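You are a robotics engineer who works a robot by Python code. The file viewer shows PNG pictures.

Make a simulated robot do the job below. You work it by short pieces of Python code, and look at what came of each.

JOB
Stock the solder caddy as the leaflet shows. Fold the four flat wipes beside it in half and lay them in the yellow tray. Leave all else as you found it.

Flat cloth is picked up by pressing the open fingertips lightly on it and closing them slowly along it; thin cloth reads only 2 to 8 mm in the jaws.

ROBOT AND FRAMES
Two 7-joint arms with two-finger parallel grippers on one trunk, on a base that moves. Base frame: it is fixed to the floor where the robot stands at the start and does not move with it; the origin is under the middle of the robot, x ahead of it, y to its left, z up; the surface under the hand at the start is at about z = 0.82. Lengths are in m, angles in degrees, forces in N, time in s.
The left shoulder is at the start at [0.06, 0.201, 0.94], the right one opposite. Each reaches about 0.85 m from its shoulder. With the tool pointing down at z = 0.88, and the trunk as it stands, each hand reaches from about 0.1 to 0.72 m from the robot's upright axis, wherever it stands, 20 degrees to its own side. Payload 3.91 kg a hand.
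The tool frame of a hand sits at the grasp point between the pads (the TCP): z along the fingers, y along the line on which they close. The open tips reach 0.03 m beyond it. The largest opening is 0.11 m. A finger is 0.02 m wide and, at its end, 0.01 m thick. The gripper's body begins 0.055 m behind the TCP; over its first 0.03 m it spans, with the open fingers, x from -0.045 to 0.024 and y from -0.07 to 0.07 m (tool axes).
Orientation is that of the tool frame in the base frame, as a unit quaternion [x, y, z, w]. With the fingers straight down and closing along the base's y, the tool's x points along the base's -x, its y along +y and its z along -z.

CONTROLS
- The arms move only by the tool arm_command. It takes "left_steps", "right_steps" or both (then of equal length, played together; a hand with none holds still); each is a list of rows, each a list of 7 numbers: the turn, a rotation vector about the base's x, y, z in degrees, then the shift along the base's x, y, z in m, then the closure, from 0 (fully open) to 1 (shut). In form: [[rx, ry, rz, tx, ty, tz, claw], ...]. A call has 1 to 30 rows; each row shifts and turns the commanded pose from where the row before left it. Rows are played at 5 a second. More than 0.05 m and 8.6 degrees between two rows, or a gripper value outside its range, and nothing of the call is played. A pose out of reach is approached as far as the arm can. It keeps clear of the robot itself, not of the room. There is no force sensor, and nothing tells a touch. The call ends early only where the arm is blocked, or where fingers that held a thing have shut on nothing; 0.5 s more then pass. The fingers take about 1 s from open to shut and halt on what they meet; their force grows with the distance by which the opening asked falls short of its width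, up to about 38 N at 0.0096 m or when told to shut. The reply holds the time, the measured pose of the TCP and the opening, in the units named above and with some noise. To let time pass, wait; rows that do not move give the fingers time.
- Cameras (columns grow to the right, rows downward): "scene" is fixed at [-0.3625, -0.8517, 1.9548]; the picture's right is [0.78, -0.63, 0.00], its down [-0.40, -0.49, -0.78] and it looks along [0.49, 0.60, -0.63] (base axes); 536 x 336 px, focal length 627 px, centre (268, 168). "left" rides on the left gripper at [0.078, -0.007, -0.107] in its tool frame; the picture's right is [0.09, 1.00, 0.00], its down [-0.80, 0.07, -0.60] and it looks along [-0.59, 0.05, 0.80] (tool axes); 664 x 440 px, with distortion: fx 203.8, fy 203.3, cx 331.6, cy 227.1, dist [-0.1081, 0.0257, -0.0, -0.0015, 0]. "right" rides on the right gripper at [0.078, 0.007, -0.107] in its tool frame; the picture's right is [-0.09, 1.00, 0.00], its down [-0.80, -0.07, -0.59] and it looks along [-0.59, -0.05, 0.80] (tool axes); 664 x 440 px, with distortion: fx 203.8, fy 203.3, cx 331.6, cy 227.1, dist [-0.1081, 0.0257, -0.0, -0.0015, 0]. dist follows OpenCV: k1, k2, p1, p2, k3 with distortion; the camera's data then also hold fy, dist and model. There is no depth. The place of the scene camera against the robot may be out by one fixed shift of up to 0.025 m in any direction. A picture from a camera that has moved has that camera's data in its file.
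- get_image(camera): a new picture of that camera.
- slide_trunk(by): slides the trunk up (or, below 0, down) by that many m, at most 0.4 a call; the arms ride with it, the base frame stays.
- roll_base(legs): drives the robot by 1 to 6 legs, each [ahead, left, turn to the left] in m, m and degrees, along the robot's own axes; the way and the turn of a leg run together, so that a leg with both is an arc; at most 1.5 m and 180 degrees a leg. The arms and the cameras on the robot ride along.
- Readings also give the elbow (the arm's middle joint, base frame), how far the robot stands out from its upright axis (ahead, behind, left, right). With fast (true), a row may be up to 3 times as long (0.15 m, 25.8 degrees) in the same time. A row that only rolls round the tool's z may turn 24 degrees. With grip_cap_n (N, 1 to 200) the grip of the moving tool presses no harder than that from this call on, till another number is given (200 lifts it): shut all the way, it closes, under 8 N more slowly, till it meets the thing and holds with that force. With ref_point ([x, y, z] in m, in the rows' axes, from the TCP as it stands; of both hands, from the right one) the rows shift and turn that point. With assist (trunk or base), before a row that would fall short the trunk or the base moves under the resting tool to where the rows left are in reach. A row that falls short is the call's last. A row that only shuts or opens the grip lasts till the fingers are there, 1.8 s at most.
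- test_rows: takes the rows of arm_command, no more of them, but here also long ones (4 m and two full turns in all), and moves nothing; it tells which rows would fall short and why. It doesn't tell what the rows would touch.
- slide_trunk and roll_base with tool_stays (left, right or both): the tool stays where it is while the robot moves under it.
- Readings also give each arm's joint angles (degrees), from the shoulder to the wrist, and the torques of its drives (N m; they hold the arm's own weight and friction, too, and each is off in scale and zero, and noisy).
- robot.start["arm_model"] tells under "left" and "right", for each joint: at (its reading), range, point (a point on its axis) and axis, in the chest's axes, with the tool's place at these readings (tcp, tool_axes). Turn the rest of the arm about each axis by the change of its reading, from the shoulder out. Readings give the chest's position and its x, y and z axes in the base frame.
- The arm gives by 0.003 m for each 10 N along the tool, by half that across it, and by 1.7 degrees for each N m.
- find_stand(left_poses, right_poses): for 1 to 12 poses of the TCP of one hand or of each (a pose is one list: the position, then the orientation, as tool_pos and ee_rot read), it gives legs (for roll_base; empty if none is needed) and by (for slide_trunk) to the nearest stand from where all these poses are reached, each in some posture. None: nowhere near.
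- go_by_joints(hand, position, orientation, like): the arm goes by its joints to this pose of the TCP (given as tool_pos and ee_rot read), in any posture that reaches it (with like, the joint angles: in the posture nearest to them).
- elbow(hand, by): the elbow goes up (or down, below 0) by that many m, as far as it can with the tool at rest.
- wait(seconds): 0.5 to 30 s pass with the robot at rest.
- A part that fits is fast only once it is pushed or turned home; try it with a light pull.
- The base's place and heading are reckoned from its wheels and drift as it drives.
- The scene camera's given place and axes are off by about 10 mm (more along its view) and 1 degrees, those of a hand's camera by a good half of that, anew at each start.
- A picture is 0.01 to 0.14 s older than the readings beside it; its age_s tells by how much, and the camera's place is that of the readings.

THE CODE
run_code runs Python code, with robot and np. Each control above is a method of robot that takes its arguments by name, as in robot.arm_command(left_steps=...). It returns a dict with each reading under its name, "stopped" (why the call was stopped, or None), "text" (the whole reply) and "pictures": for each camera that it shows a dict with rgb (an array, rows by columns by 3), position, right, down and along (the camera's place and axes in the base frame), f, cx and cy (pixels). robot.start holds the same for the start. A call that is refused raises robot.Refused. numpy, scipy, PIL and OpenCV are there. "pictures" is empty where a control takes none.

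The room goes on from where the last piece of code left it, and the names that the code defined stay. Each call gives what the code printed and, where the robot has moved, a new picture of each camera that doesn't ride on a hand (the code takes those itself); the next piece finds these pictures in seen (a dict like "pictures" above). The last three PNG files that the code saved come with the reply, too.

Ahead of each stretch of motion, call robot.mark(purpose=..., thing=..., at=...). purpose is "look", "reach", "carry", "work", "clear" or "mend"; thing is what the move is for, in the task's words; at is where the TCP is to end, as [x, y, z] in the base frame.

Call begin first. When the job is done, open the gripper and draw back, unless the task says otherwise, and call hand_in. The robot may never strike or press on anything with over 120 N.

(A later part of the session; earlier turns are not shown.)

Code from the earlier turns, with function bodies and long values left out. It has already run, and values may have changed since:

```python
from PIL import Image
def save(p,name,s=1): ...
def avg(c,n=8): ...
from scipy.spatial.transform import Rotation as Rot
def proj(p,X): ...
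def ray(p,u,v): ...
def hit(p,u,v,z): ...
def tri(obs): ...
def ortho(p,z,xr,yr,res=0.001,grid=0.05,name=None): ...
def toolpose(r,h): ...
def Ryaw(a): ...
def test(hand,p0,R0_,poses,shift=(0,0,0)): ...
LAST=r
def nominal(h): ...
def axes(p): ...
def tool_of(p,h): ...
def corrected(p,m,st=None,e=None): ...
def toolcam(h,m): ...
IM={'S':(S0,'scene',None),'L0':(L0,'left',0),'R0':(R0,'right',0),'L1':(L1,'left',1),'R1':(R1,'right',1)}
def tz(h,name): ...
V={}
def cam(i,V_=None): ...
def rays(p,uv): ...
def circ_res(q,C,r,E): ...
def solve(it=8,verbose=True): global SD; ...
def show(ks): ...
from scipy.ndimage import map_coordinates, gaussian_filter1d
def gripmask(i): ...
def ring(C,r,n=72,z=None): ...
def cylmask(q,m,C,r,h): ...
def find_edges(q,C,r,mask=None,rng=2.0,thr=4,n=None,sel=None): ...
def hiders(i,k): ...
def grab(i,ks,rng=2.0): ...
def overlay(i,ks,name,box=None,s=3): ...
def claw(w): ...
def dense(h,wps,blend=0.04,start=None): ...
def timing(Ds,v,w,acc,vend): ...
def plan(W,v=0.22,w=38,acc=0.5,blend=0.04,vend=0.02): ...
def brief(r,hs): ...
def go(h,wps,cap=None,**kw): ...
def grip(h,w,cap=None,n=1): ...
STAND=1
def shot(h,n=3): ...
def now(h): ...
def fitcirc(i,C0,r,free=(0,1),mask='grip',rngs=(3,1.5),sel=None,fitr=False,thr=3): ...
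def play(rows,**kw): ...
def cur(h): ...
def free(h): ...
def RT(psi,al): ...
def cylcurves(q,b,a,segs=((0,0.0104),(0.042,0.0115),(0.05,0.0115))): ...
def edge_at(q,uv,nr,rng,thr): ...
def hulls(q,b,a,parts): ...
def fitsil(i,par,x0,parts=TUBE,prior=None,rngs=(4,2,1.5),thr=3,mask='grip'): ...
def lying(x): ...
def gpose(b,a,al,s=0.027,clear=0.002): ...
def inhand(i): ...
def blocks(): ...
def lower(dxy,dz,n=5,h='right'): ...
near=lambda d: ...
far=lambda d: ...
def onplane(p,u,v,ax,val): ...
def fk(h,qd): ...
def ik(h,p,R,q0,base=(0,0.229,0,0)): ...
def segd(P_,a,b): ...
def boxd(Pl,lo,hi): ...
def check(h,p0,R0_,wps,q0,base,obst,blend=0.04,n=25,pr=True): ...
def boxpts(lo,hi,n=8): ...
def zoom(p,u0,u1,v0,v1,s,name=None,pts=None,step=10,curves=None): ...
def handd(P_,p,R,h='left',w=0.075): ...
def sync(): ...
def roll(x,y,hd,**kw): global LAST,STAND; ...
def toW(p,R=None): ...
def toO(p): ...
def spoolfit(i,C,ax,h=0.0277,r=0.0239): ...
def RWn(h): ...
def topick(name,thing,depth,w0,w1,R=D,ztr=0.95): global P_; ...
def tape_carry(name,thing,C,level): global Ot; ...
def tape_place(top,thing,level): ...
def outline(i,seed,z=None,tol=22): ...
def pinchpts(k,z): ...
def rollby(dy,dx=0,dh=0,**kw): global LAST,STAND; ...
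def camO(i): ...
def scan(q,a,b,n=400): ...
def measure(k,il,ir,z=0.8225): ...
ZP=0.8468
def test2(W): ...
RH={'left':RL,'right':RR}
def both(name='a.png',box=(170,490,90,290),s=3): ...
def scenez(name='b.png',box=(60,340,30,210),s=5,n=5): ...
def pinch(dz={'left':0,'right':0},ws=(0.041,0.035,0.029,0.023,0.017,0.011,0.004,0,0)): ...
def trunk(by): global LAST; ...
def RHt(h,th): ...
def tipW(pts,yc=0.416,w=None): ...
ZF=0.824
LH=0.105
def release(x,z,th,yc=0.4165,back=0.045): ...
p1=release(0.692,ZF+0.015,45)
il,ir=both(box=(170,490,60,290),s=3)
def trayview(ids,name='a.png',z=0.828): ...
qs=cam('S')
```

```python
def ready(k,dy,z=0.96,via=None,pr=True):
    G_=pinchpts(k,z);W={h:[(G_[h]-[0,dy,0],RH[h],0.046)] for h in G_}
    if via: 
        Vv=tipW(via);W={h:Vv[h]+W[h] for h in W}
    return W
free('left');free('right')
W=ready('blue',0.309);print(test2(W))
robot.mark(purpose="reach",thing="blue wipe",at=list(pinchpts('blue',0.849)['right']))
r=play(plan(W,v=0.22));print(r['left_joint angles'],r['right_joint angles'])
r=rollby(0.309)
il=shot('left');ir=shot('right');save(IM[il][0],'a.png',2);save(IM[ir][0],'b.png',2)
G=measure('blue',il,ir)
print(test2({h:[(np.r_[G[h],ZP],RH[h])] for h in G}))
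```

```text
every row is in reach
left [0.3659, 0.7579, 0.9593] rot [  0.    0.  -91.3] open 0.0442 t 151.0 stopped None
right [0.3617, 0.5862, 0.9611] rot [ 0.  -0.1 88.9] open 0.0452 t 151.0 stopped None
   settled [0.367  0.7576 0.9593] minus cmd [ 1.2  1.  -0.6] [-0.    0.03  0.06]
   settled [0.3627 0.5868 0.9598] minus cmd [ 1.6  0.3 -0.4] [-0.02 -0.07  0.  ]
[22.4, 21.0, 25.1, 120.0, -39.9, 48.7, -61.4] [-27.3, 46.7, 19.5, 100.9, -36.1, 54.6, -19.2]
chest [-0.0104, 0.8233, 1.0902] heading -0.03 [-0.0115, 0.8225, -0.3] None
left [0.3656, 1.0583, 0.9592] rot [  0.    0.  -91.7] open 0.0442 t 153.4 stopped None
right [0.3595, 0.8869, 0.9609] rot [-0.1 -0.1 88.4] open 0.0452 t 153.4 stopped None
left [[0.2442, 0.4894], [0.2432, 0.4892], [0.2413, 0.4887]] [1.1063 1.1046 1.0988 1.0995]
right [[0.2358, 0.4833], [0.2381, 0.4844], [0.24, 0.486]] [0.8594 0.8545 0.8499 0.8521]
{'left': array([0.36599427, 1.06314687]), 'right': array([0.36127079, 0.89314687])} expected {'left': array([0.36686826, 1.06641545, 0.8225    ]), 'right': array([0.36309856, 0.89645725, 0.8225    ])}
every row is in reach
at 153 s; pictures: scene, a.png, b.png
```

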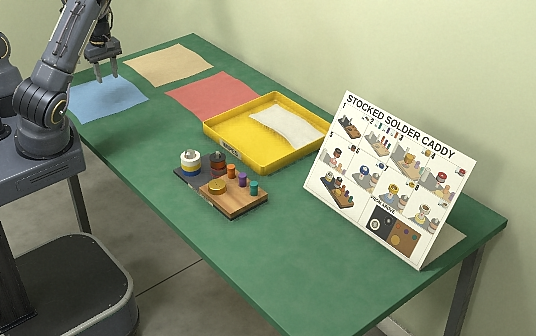

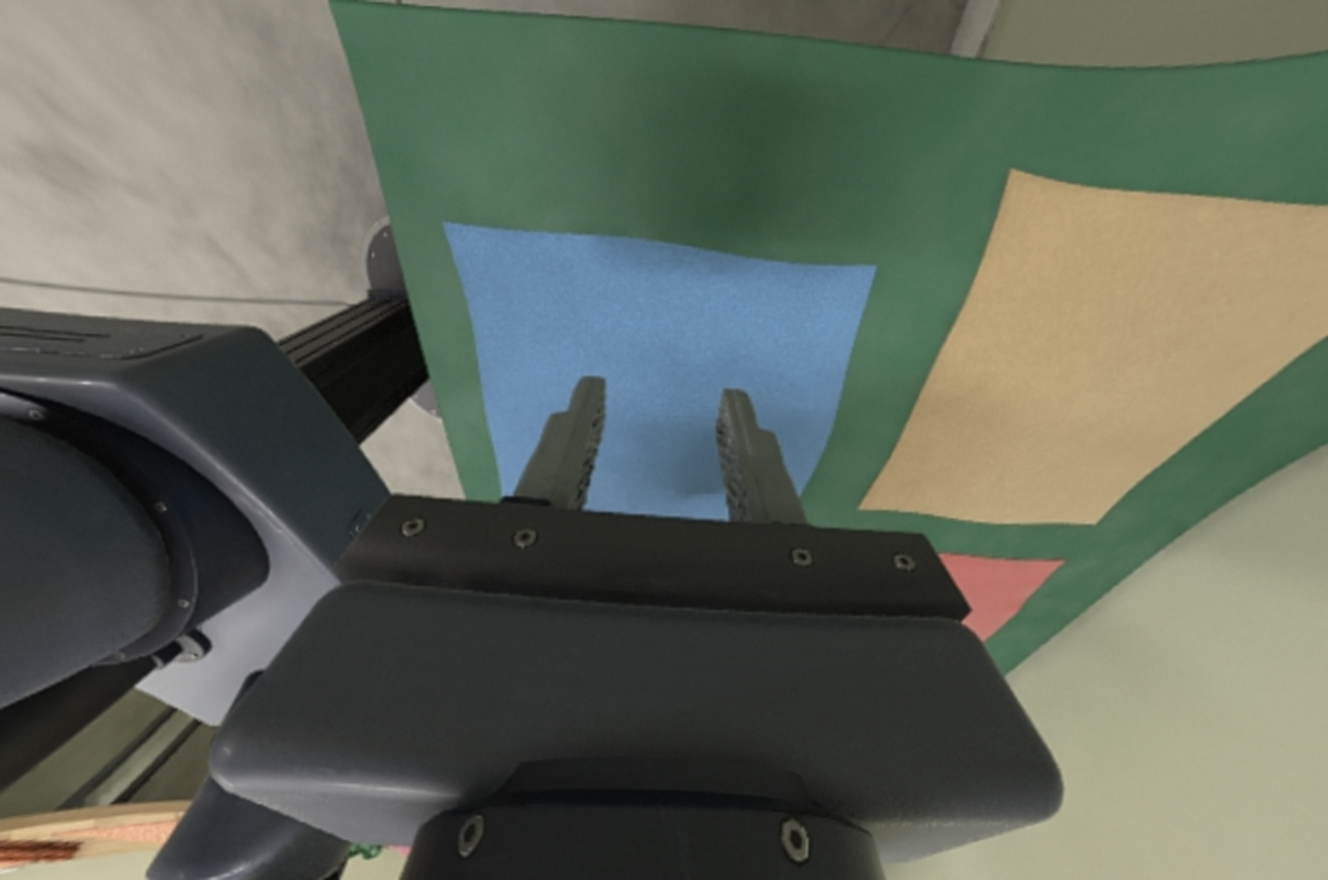

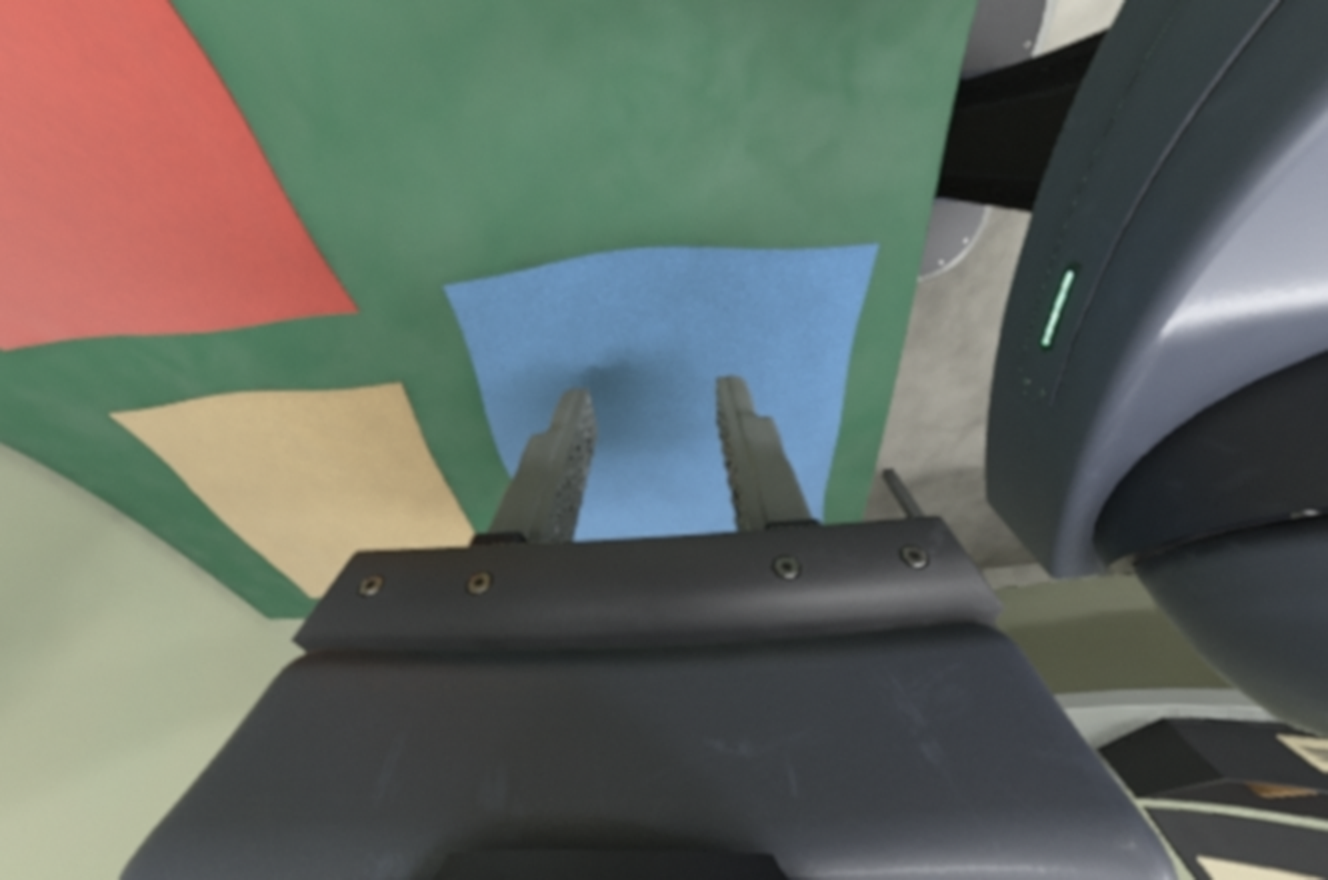

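```python
S5=avg('scene',8);IM['S5']=(S5,'scene',None);CH5=LAST['chest position'];zoom(S5,0,170,130,336,6,'c.png')
ZPH={'left':0.8491,'right':0.8480}
def press(G):
    free('left');free('right');T0={h:LAST[h+'_joint torques'] for h in G}
    r=play(plan({h:[(np.r_[G[h],0.865],RH[h],0.046),(np.r_[G[h],ZPH[h]],RH[h],0.046)] for h in G},v=[0.16,0.035],blend=0.005))
    d={h:now(h)[0][2]-ZPH[h] for h in G}
    for h in G:print(h,'z above aim',round(d[h],4),T0[h],r[h+'_joint torques'])
    return d
WS=(0.041,0.035,0.029,0.023,0.017,0.011,0,0)
d=press(G)
r=pinch({h:float(np.clip(d[h]-0.002,-0.002,0.003)) if abs(d[h]-0.002)>0.0007 else 0 for h in d},ws=WS)
both();
```

```text
left [0.3645, 1.0634, 0.8514] rot [  0.1   0.1 -91.3] open 0.0442 t 155.4 stopped None
right [0.36, 0.8926, 0.8513] rot [-0.1  0.1 88.9] open 0.0452 t 155.4 stopped None
   settled [0.3658 1.063  0.8513] minus cmd [1.  0.8 2.3] [ 0.08 -0.04  0.01]
   settled [0.3611 0.8931 0.8501] minus cmd [1.9 1.  1.9] [-0.21  0.04  0.06]
left z above aim 0.0022 [-2.78, -10.86, 2.12, -4.38, 0.0, 0.03, 0.02] [-3.89, -11.06, 1.44, -2.72, 0.12, -0.38, 0.15]
right z above aim 0.0021 [-4.03, -17.0, 1.57, -4.01, -0.02, 0.15, 0.06] [-3.8, -16.76, 1.36, -2.68, 0.12, -0.07, 0.02]
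left [0.3655, 1.0627, 0.8514] rot [  0.1  -0.1 -91.5] open 0.0023 t 158.1 stopped None
right [0.3601, 0.893, 0.8513] rot [ 0.1  0.  88.7] open 0.0023 t 158.1 stopped None
   settled [0.3666 1.0625 0.8515] minus cmd [1.7 0.2 2.5] [ 0.01 -0.2  -0.11]
   settled [0.3612 0.8935 0.85  ] minus cmd [2.  1.4 1.8] [-0.05  0.16 -0.09]
at 158 s; pictures: scene, c.png, a.png
```

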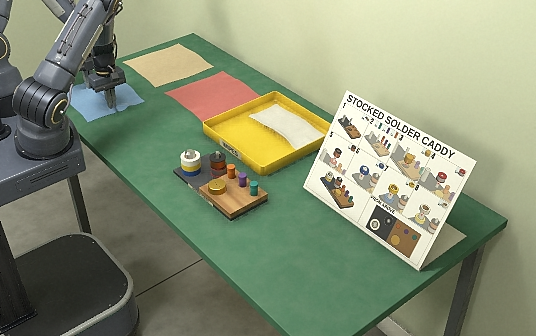

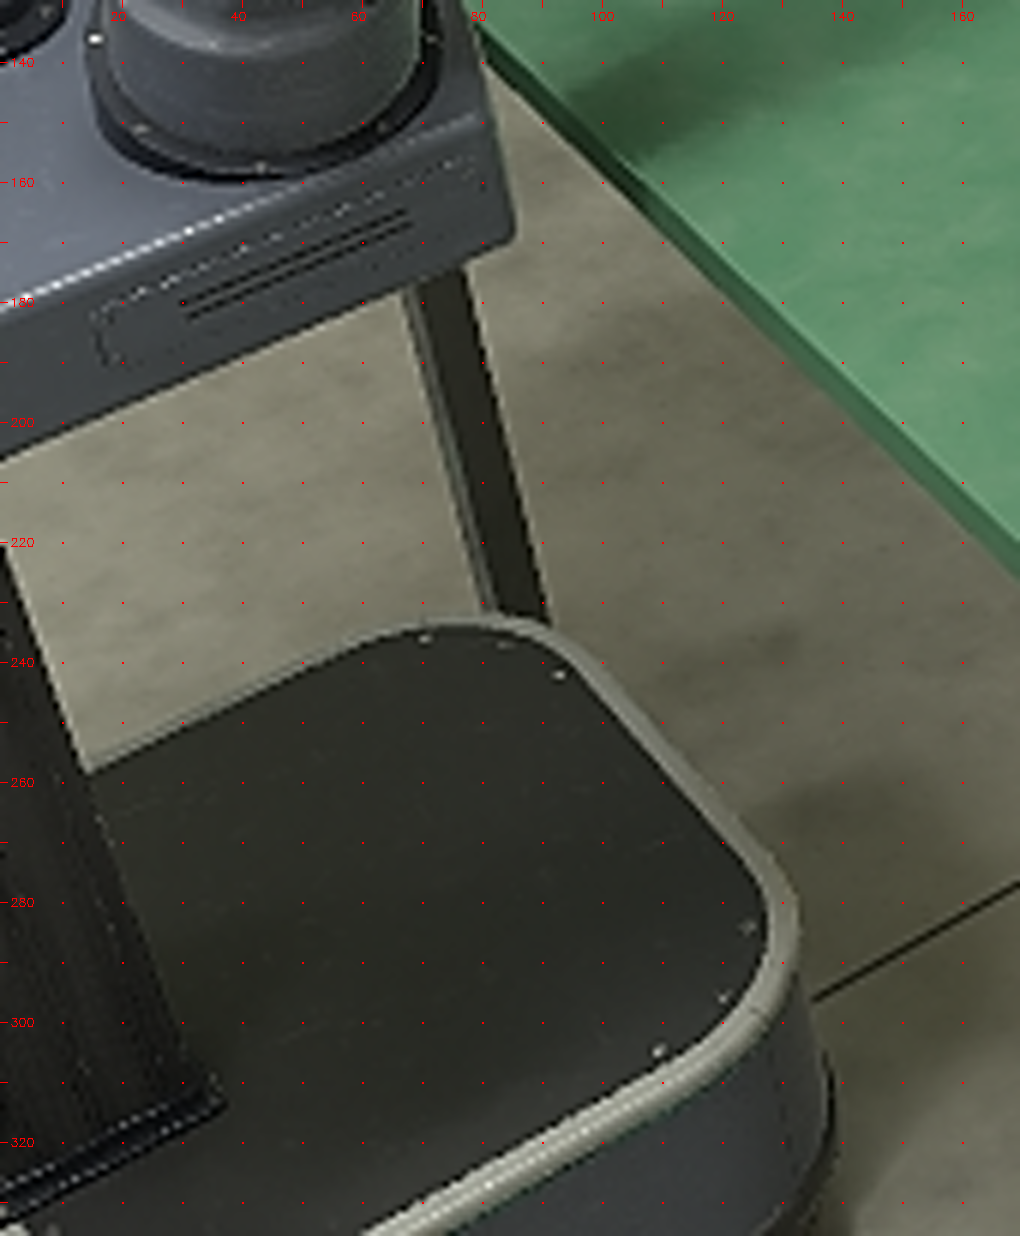

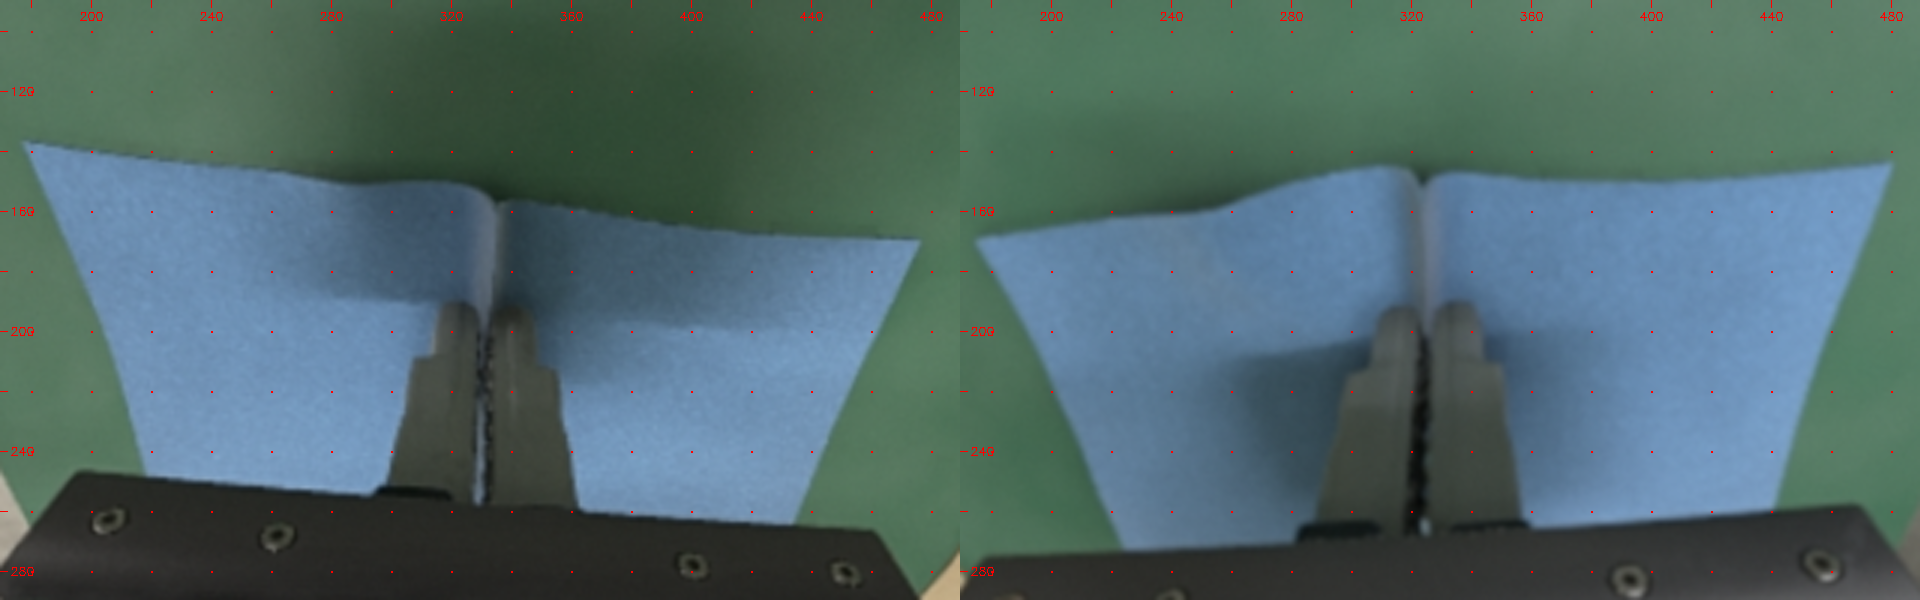

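```python
def lift(k,dz=0.172,dx=0,th=0):
    robot.mark(purpose="work",thing=k+" wipe (fold in half)",at=list(cur('right')[0]+[dx,0,dz]))
    W={}
    for h in('left','right'):
        c=cur(h)[0];W[h]=[(c+[0,0,dz*0.6],RH[h]),(c+[dx,0,dz],Rot.from_euler('y',-th,degrees=True)*RH[h])]
    return play(plan(W,v=0.14,acc=0.3))
r=lift('blue')
il,ir=both(box=(200,460,100,290),s=3)
if min(r['left_opening'],r['right_opening'])>0.0015 and not r['stopped']:
    robot.mark(purpose="carry",thing="blue wipe",at=[0.67,0.331,0.864])
    r=rollby(0.52-LAST['chest position'][1],dx=0.003)
    free('left');free('right')
    ZF=0.828
    r=play(plan(tipW([(0.55,0.997,20,0.62),(0.75,0.992,43,0.4165),(0.794,ZF+LH+0.014,45)],yc=0.4165),v=[0.2,0.2,0.1],acc=0.25,blend=0.06))
    il,ir=both('c.png',box=(200,460,60,290),s=3);scenez(box=(180,360,40,200),s=7)
```

```text
left [0.365, 1.0627, 1.021] rot [  0.    0.  -91.5] open 0.0023 t 160.9 stopped None
right [0.36, 0.8923, 1.0206] rot [ 0.3  0.1 88.7] open 0.002 t 160.9 stopped None
   settled [0.3662 1.0625 1.0208] minus cmd [ 1.4  0.3 -0.2] [ 0.02 -0.03 -0.03]
   settled [0.3612 0.893  1.0192] minus cmd [ 2.   0.9 -1. ] [-0.04  0.18 -0.07]
chest [-0.0051, 0.5179, 1.0902] heading -0.08 [-0.0068, 0.52, -0.2] None
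left [0.3704, 0.7575, 1.0212] rot [  0.    0.  -91.5] open 0.0023 t 163.9 stopped None
right [0.3653, 0.5868, 1.0206] rot [ 0.1 -0.3 88.7] open 0.002 t 163.9 stopped None
left [0.7715, 0.5025, 0.9667] rot [ 35.4 -35.2 -84.9] open 0.0023 t 170.0 stopped None
right [0.7725, 0.3314, 0.9682] rot [-34.7 -35.4  85. ] open 0.002 t 170.0 stopped None
   settled [0.7728 0.5024 0.9668] minus cmd [1.  1.  0.2] [ 0.04 -0.04  0.04]
   settled [0.7737 0.3321 0.9673] minus cmd [2.7 1.  0.4] [0.21 0.17 0.08]
at 171 s; pictures: scene, a.png, c.png, b.png
```

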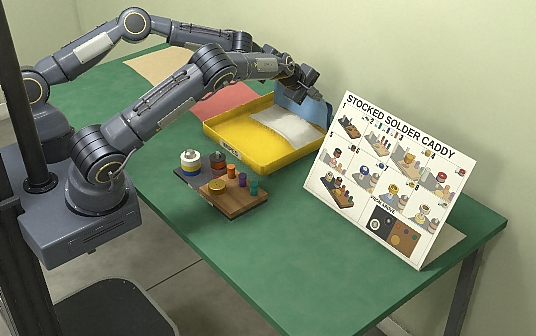

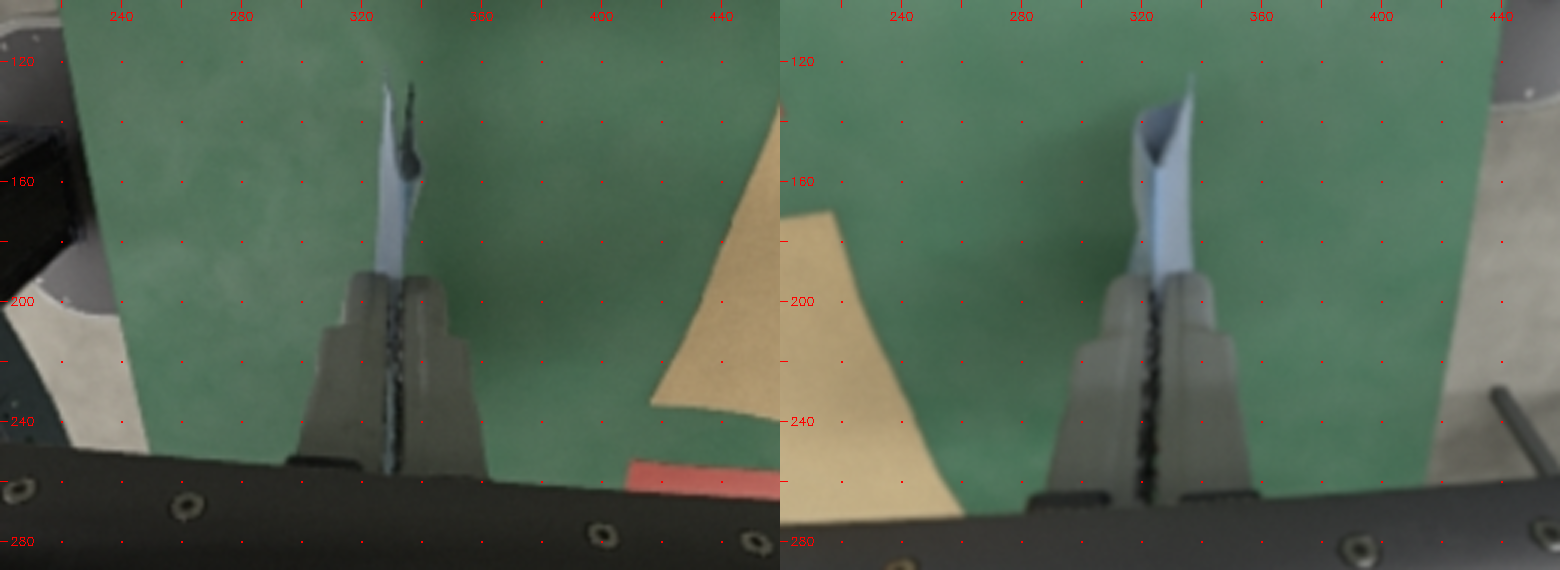

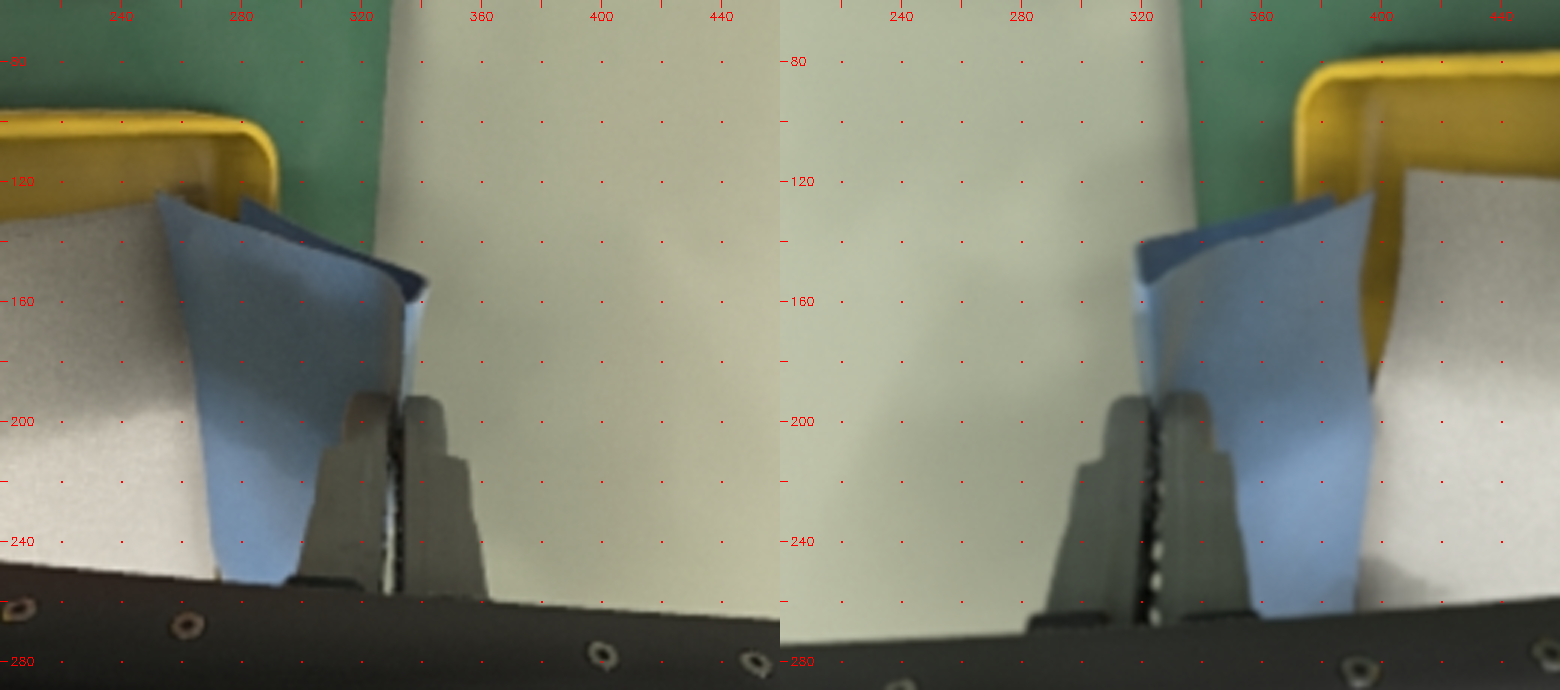

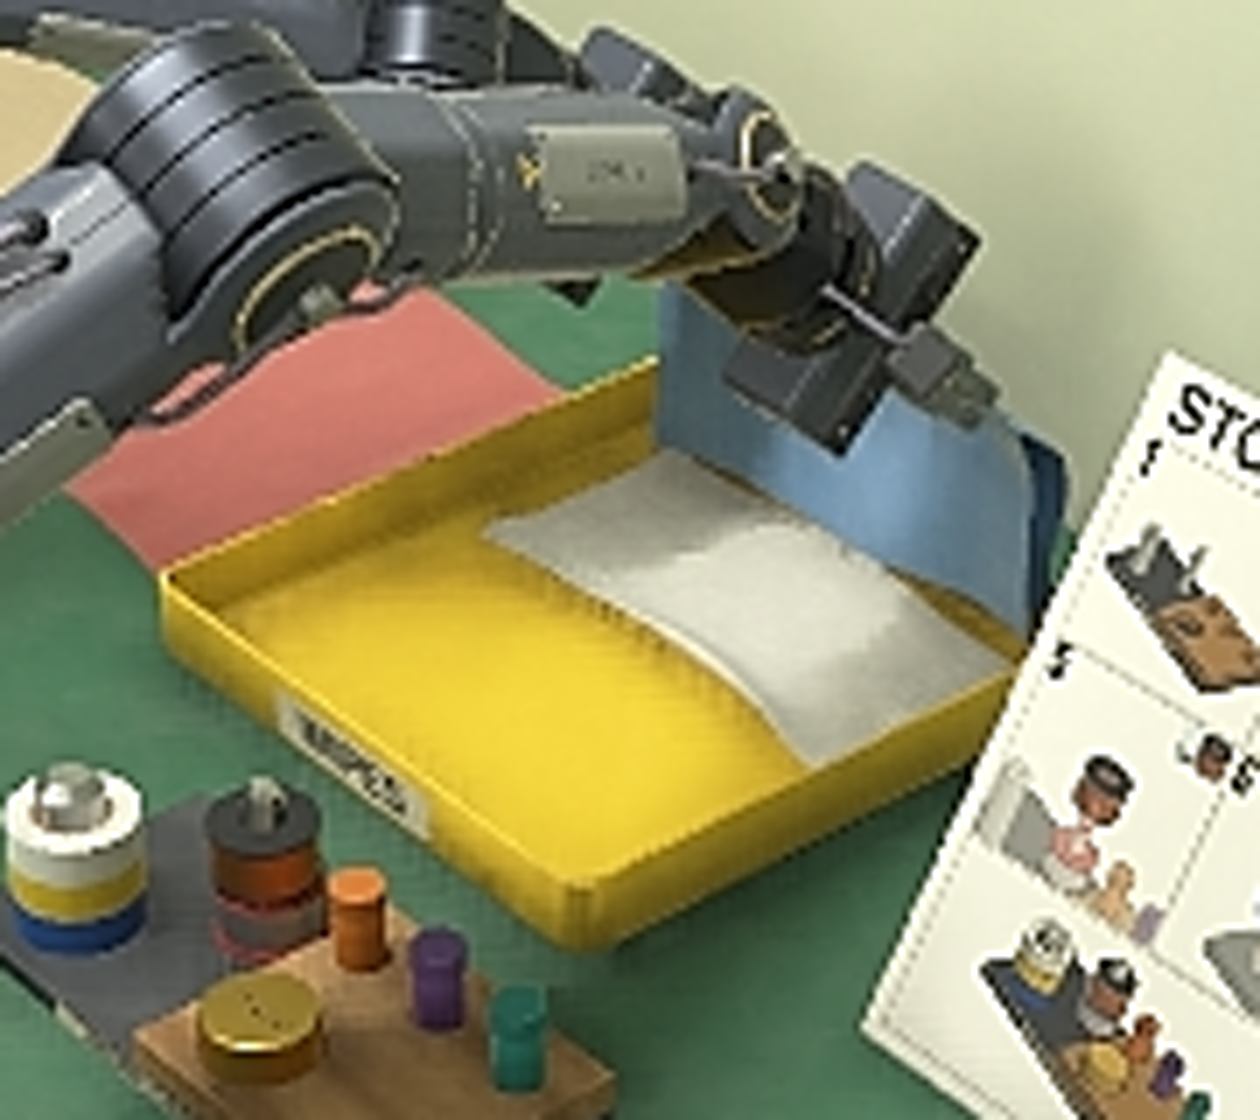

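```python
def rimfix(il,ir,x=0.74,xf=None):
    ql,qr=cam(il),cam(ir);z=0.860
    def ridge(q,a,b):
        X=np.linspace(a,b,200);uv=proj(q,X);im=q['rgb'].astype(float)
        pr=map_coordinates(im[...,0]+im[...,1]-im[...,2],[uv[:,1],uv[:,0]],order=1,mode='nearest');return X[np.argmax(gaussian_filter1d(pr,5))]
    yl=ridge(ql,[x,0.555,z],[x,0.585,z])[1];yr=ridge(qr,[x,0.248,z],[x,0.278,z])[1]
    print('rims',round(yl,4),round(yr,4),'centre',round((yl+yr)/2,4));return (yl+yr)/2
ks=[k for k in IM if k[0] in 'LR' and IM[k][2]==4];print(ks)
y0=rimfix(ks[6],ks[7]);y1=rimfix(il,ir)
V['st%d'%STAND][1]+=y0-y1;print(V['st%d'%STAND])
free('left');free('right')
r=play(plan(tipW([(0.786,0.934,45),(0.758,0.920,45),(0.720,0.883,45),(0.692,0.845,45)],yc=0.4165),v=0.08,acc=0.25,blend=0.015))
il,ir=both(box=(170,490,60,290),s=3);scenez(box=(180,360,40,200),s=7);
```

```text
['L50', 'R51', 'L52', 'R53', 'L54', 'R55', 'L56', 'R57', 'L58', 'R59', 'L60', 'R61', 'L62', 'R63']
rims 0.5671 0.248 centre 0.4075
rims 0.5653 0.2593 centre 0.4123
[ 0.00101338 -0.00499781 -0.00051278]
left [0.6694, 0.5073, 0.8648] rot [ 35.4 -35.2 -84.9] open 0.0023 t 173.3 stopped None
right [0.6694, 0.3364, 0.866] rot [-34.8 -35.4  85. ] open 0.002 t 173.3 stopped None
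   settled [0.6706 0.507  0.8649] minus cmd [0.5 1.1 0.5] [ 0.03 -0.05  0.04]
   settled [0.6705 0.3371 0.8648] minus cmd [2.1 1.2 0.4] [0.2  0.17 0.08]
at 173 s; pictures: scene, a.png, b.png
```

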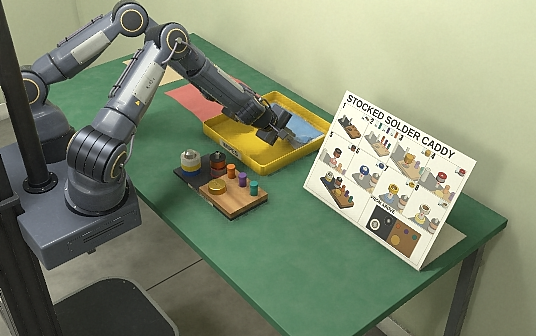

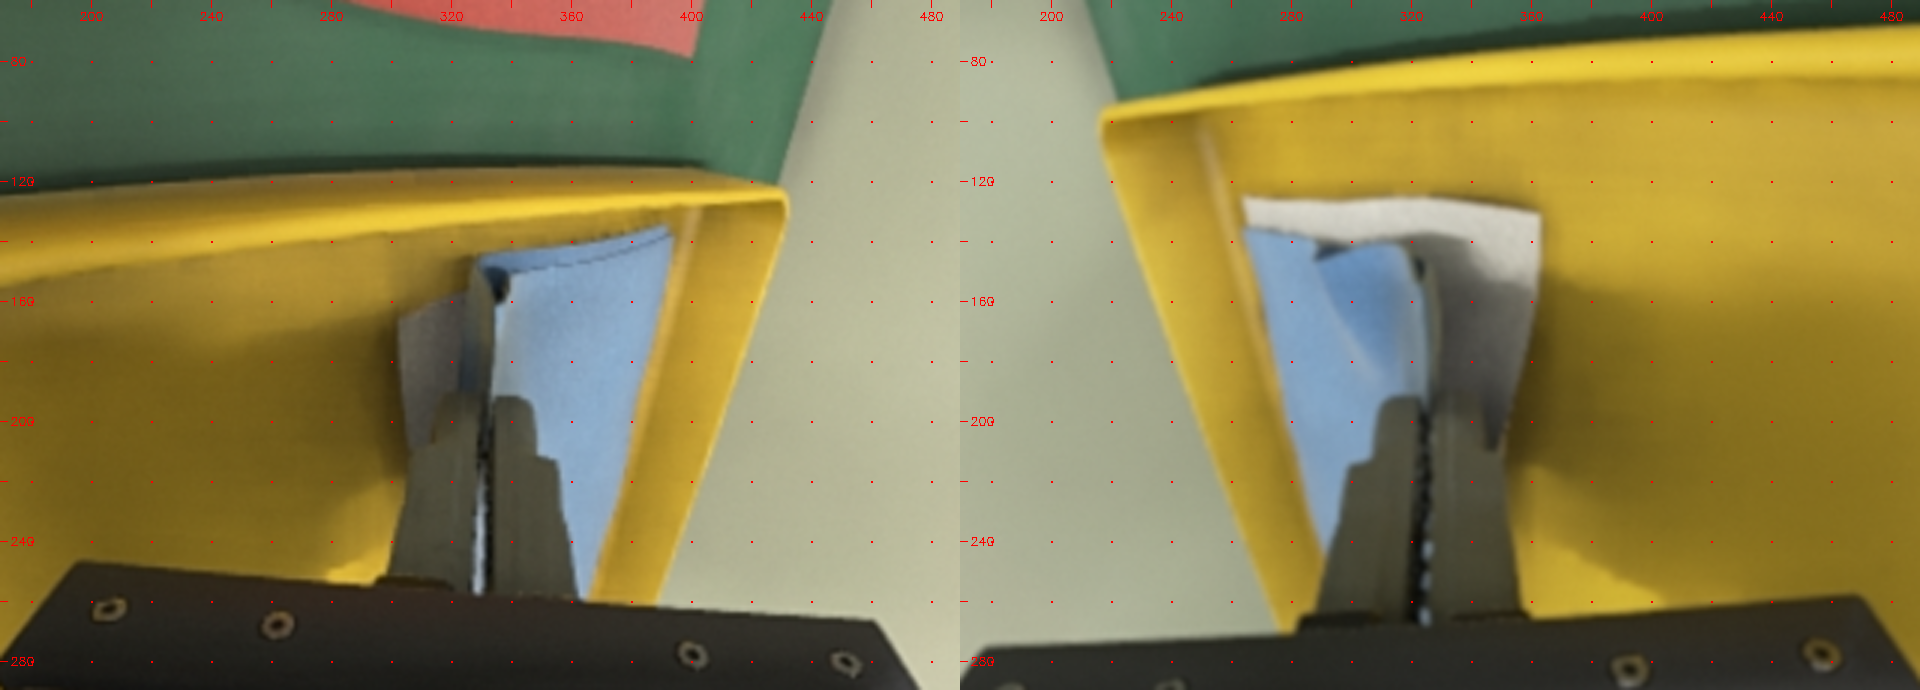

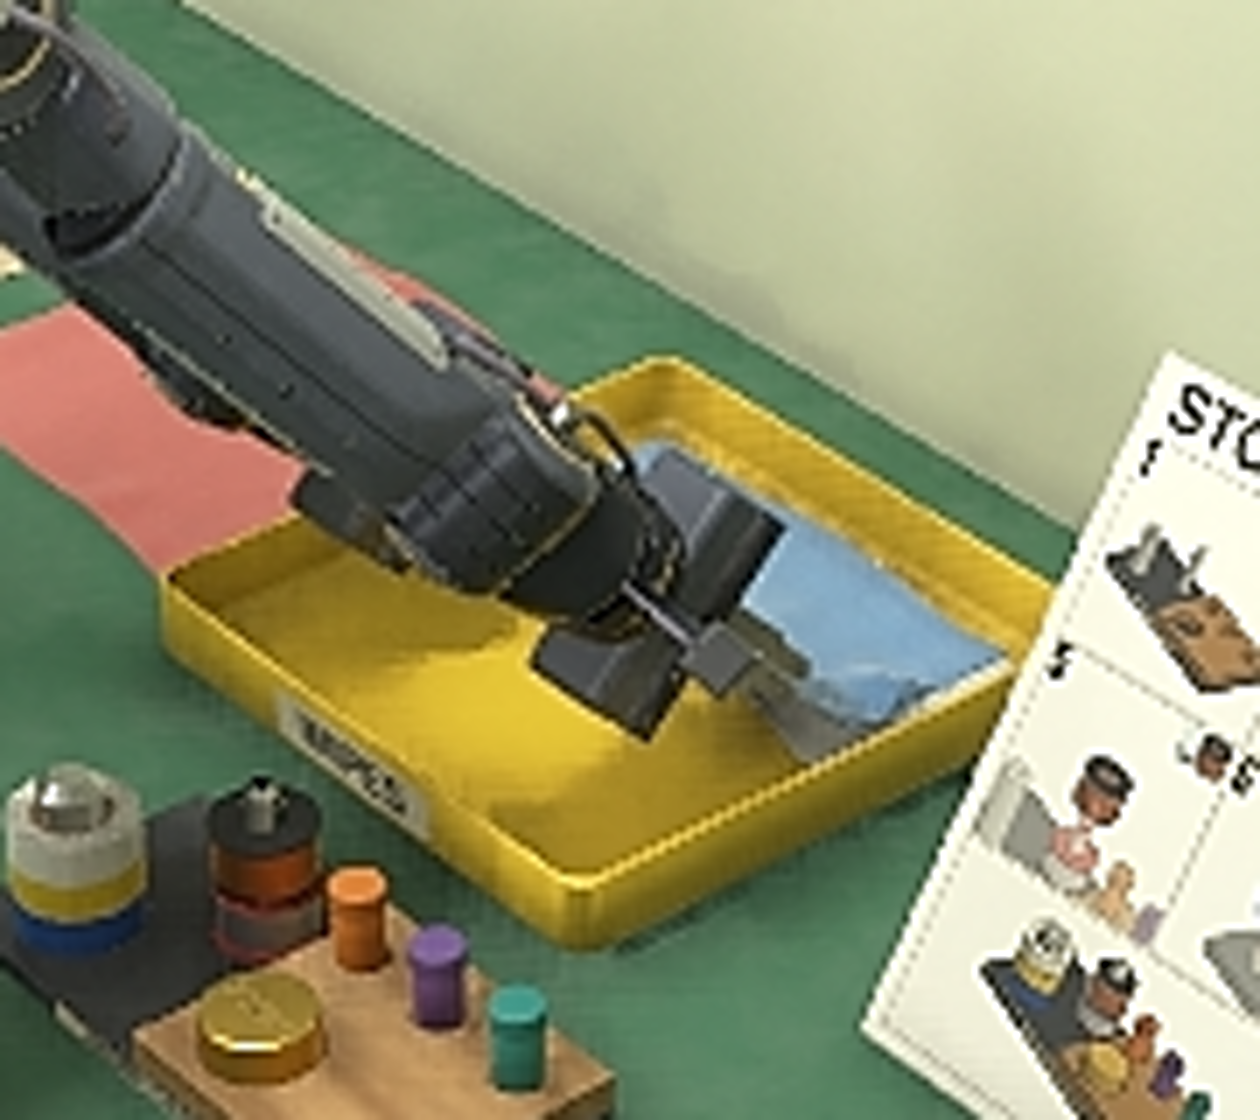

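```python
play({h:np.array([[0,0,0,-0.004,-0.001,0,1]]) for h in('left','right')})
robot.mark(purpose="clear",thing="blue wipe",at=[0.63,0.336,0.92])
p1=release(0.688,0.846,45,yc=0.4155)
r=play(plan(tipW(p1+[(0.655,0.925,28,0.45,0.03)],yc=0.4155),v=[0.07,0.16],blend=0.015,vend=0.05))
V['st%d'%STAND][1]=0.003
il,ir=both(box=(170,490,60,290),s=3)
qs=cam('S');qs['rgb']=scenez(box=(180,360,40,200),s=7)['rgb'];trayview([il,ir,qs],'c.png',z=0.832)
free('left');free('right')
dy=0.722-LAST['chest position'][1]
W=ready('red',dy,z=0.95);print(dy,test2(W),test2({h:W[h]+[(W[h][0][0]*[1,1,0]+[0,0,0.848],RH[h])] for h in W}))
```

```text
left [0.6651, 0.5062, 0.8649] rot [ 35.4 -35.2 -84.9] open 0.0023 t 174.0 stopped None
right [0.6649, 0.3356, 0.8657] rot [-35.2 -35.4  85.1] open 0.002 t 174.0 stopped None
   settled [0.6664 0.5059 0.8649] minus cmd [0.3 1.  0.5] [ 0.04 -0.06  0.04]
   settled [0.6661 0.3363 0.8645] minus cmd [1.7 1.4 0.1] [-0.11 -0.08  0.09]
left [0.6657, 0.5066, 0.8651] rot [ 35.2 -35.1 -85. ] open 0.0142 t 174.9 stopped None
right [0.6662, 0.3353, 0.8669] rot [-35.1 -35.3  85.1] open 0.0142 t 174.9 stopped None
   settled [0.6669 0.5064 0.8651] minus cmd [ 0.9  1.5 -0.3] [0.05 0.01 0.05]
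   settled [0.6674 0.3359 0.8658] minus cmd [3.  1.1 0.5] [-0.08 -0.01  0.08]
left [0.6386, 0.5406, 0.9498] rot [ 21.8 -21.8 -88.4] open 0.0314 t 177.3 stopped None
right [0.6398, 0.3694, 0.9512] rot [-21.8 -21.7  88.2] open 0.031 t 177.3 stopped None
   settled [0.6398 0.5404 0.9499] minus cmd [0.2 1.  0.6] [ 0.03  0.24 -0.26]
   settled [0.6409 0.37   0.9501] minus cmd [2.8 0.6 0.9] [-0.12  0.2  -0.04]
0.20519999999999994 every row is in reach every row is in reach
at 177 s; pictures: scene, a.png, b.png, c.png
```

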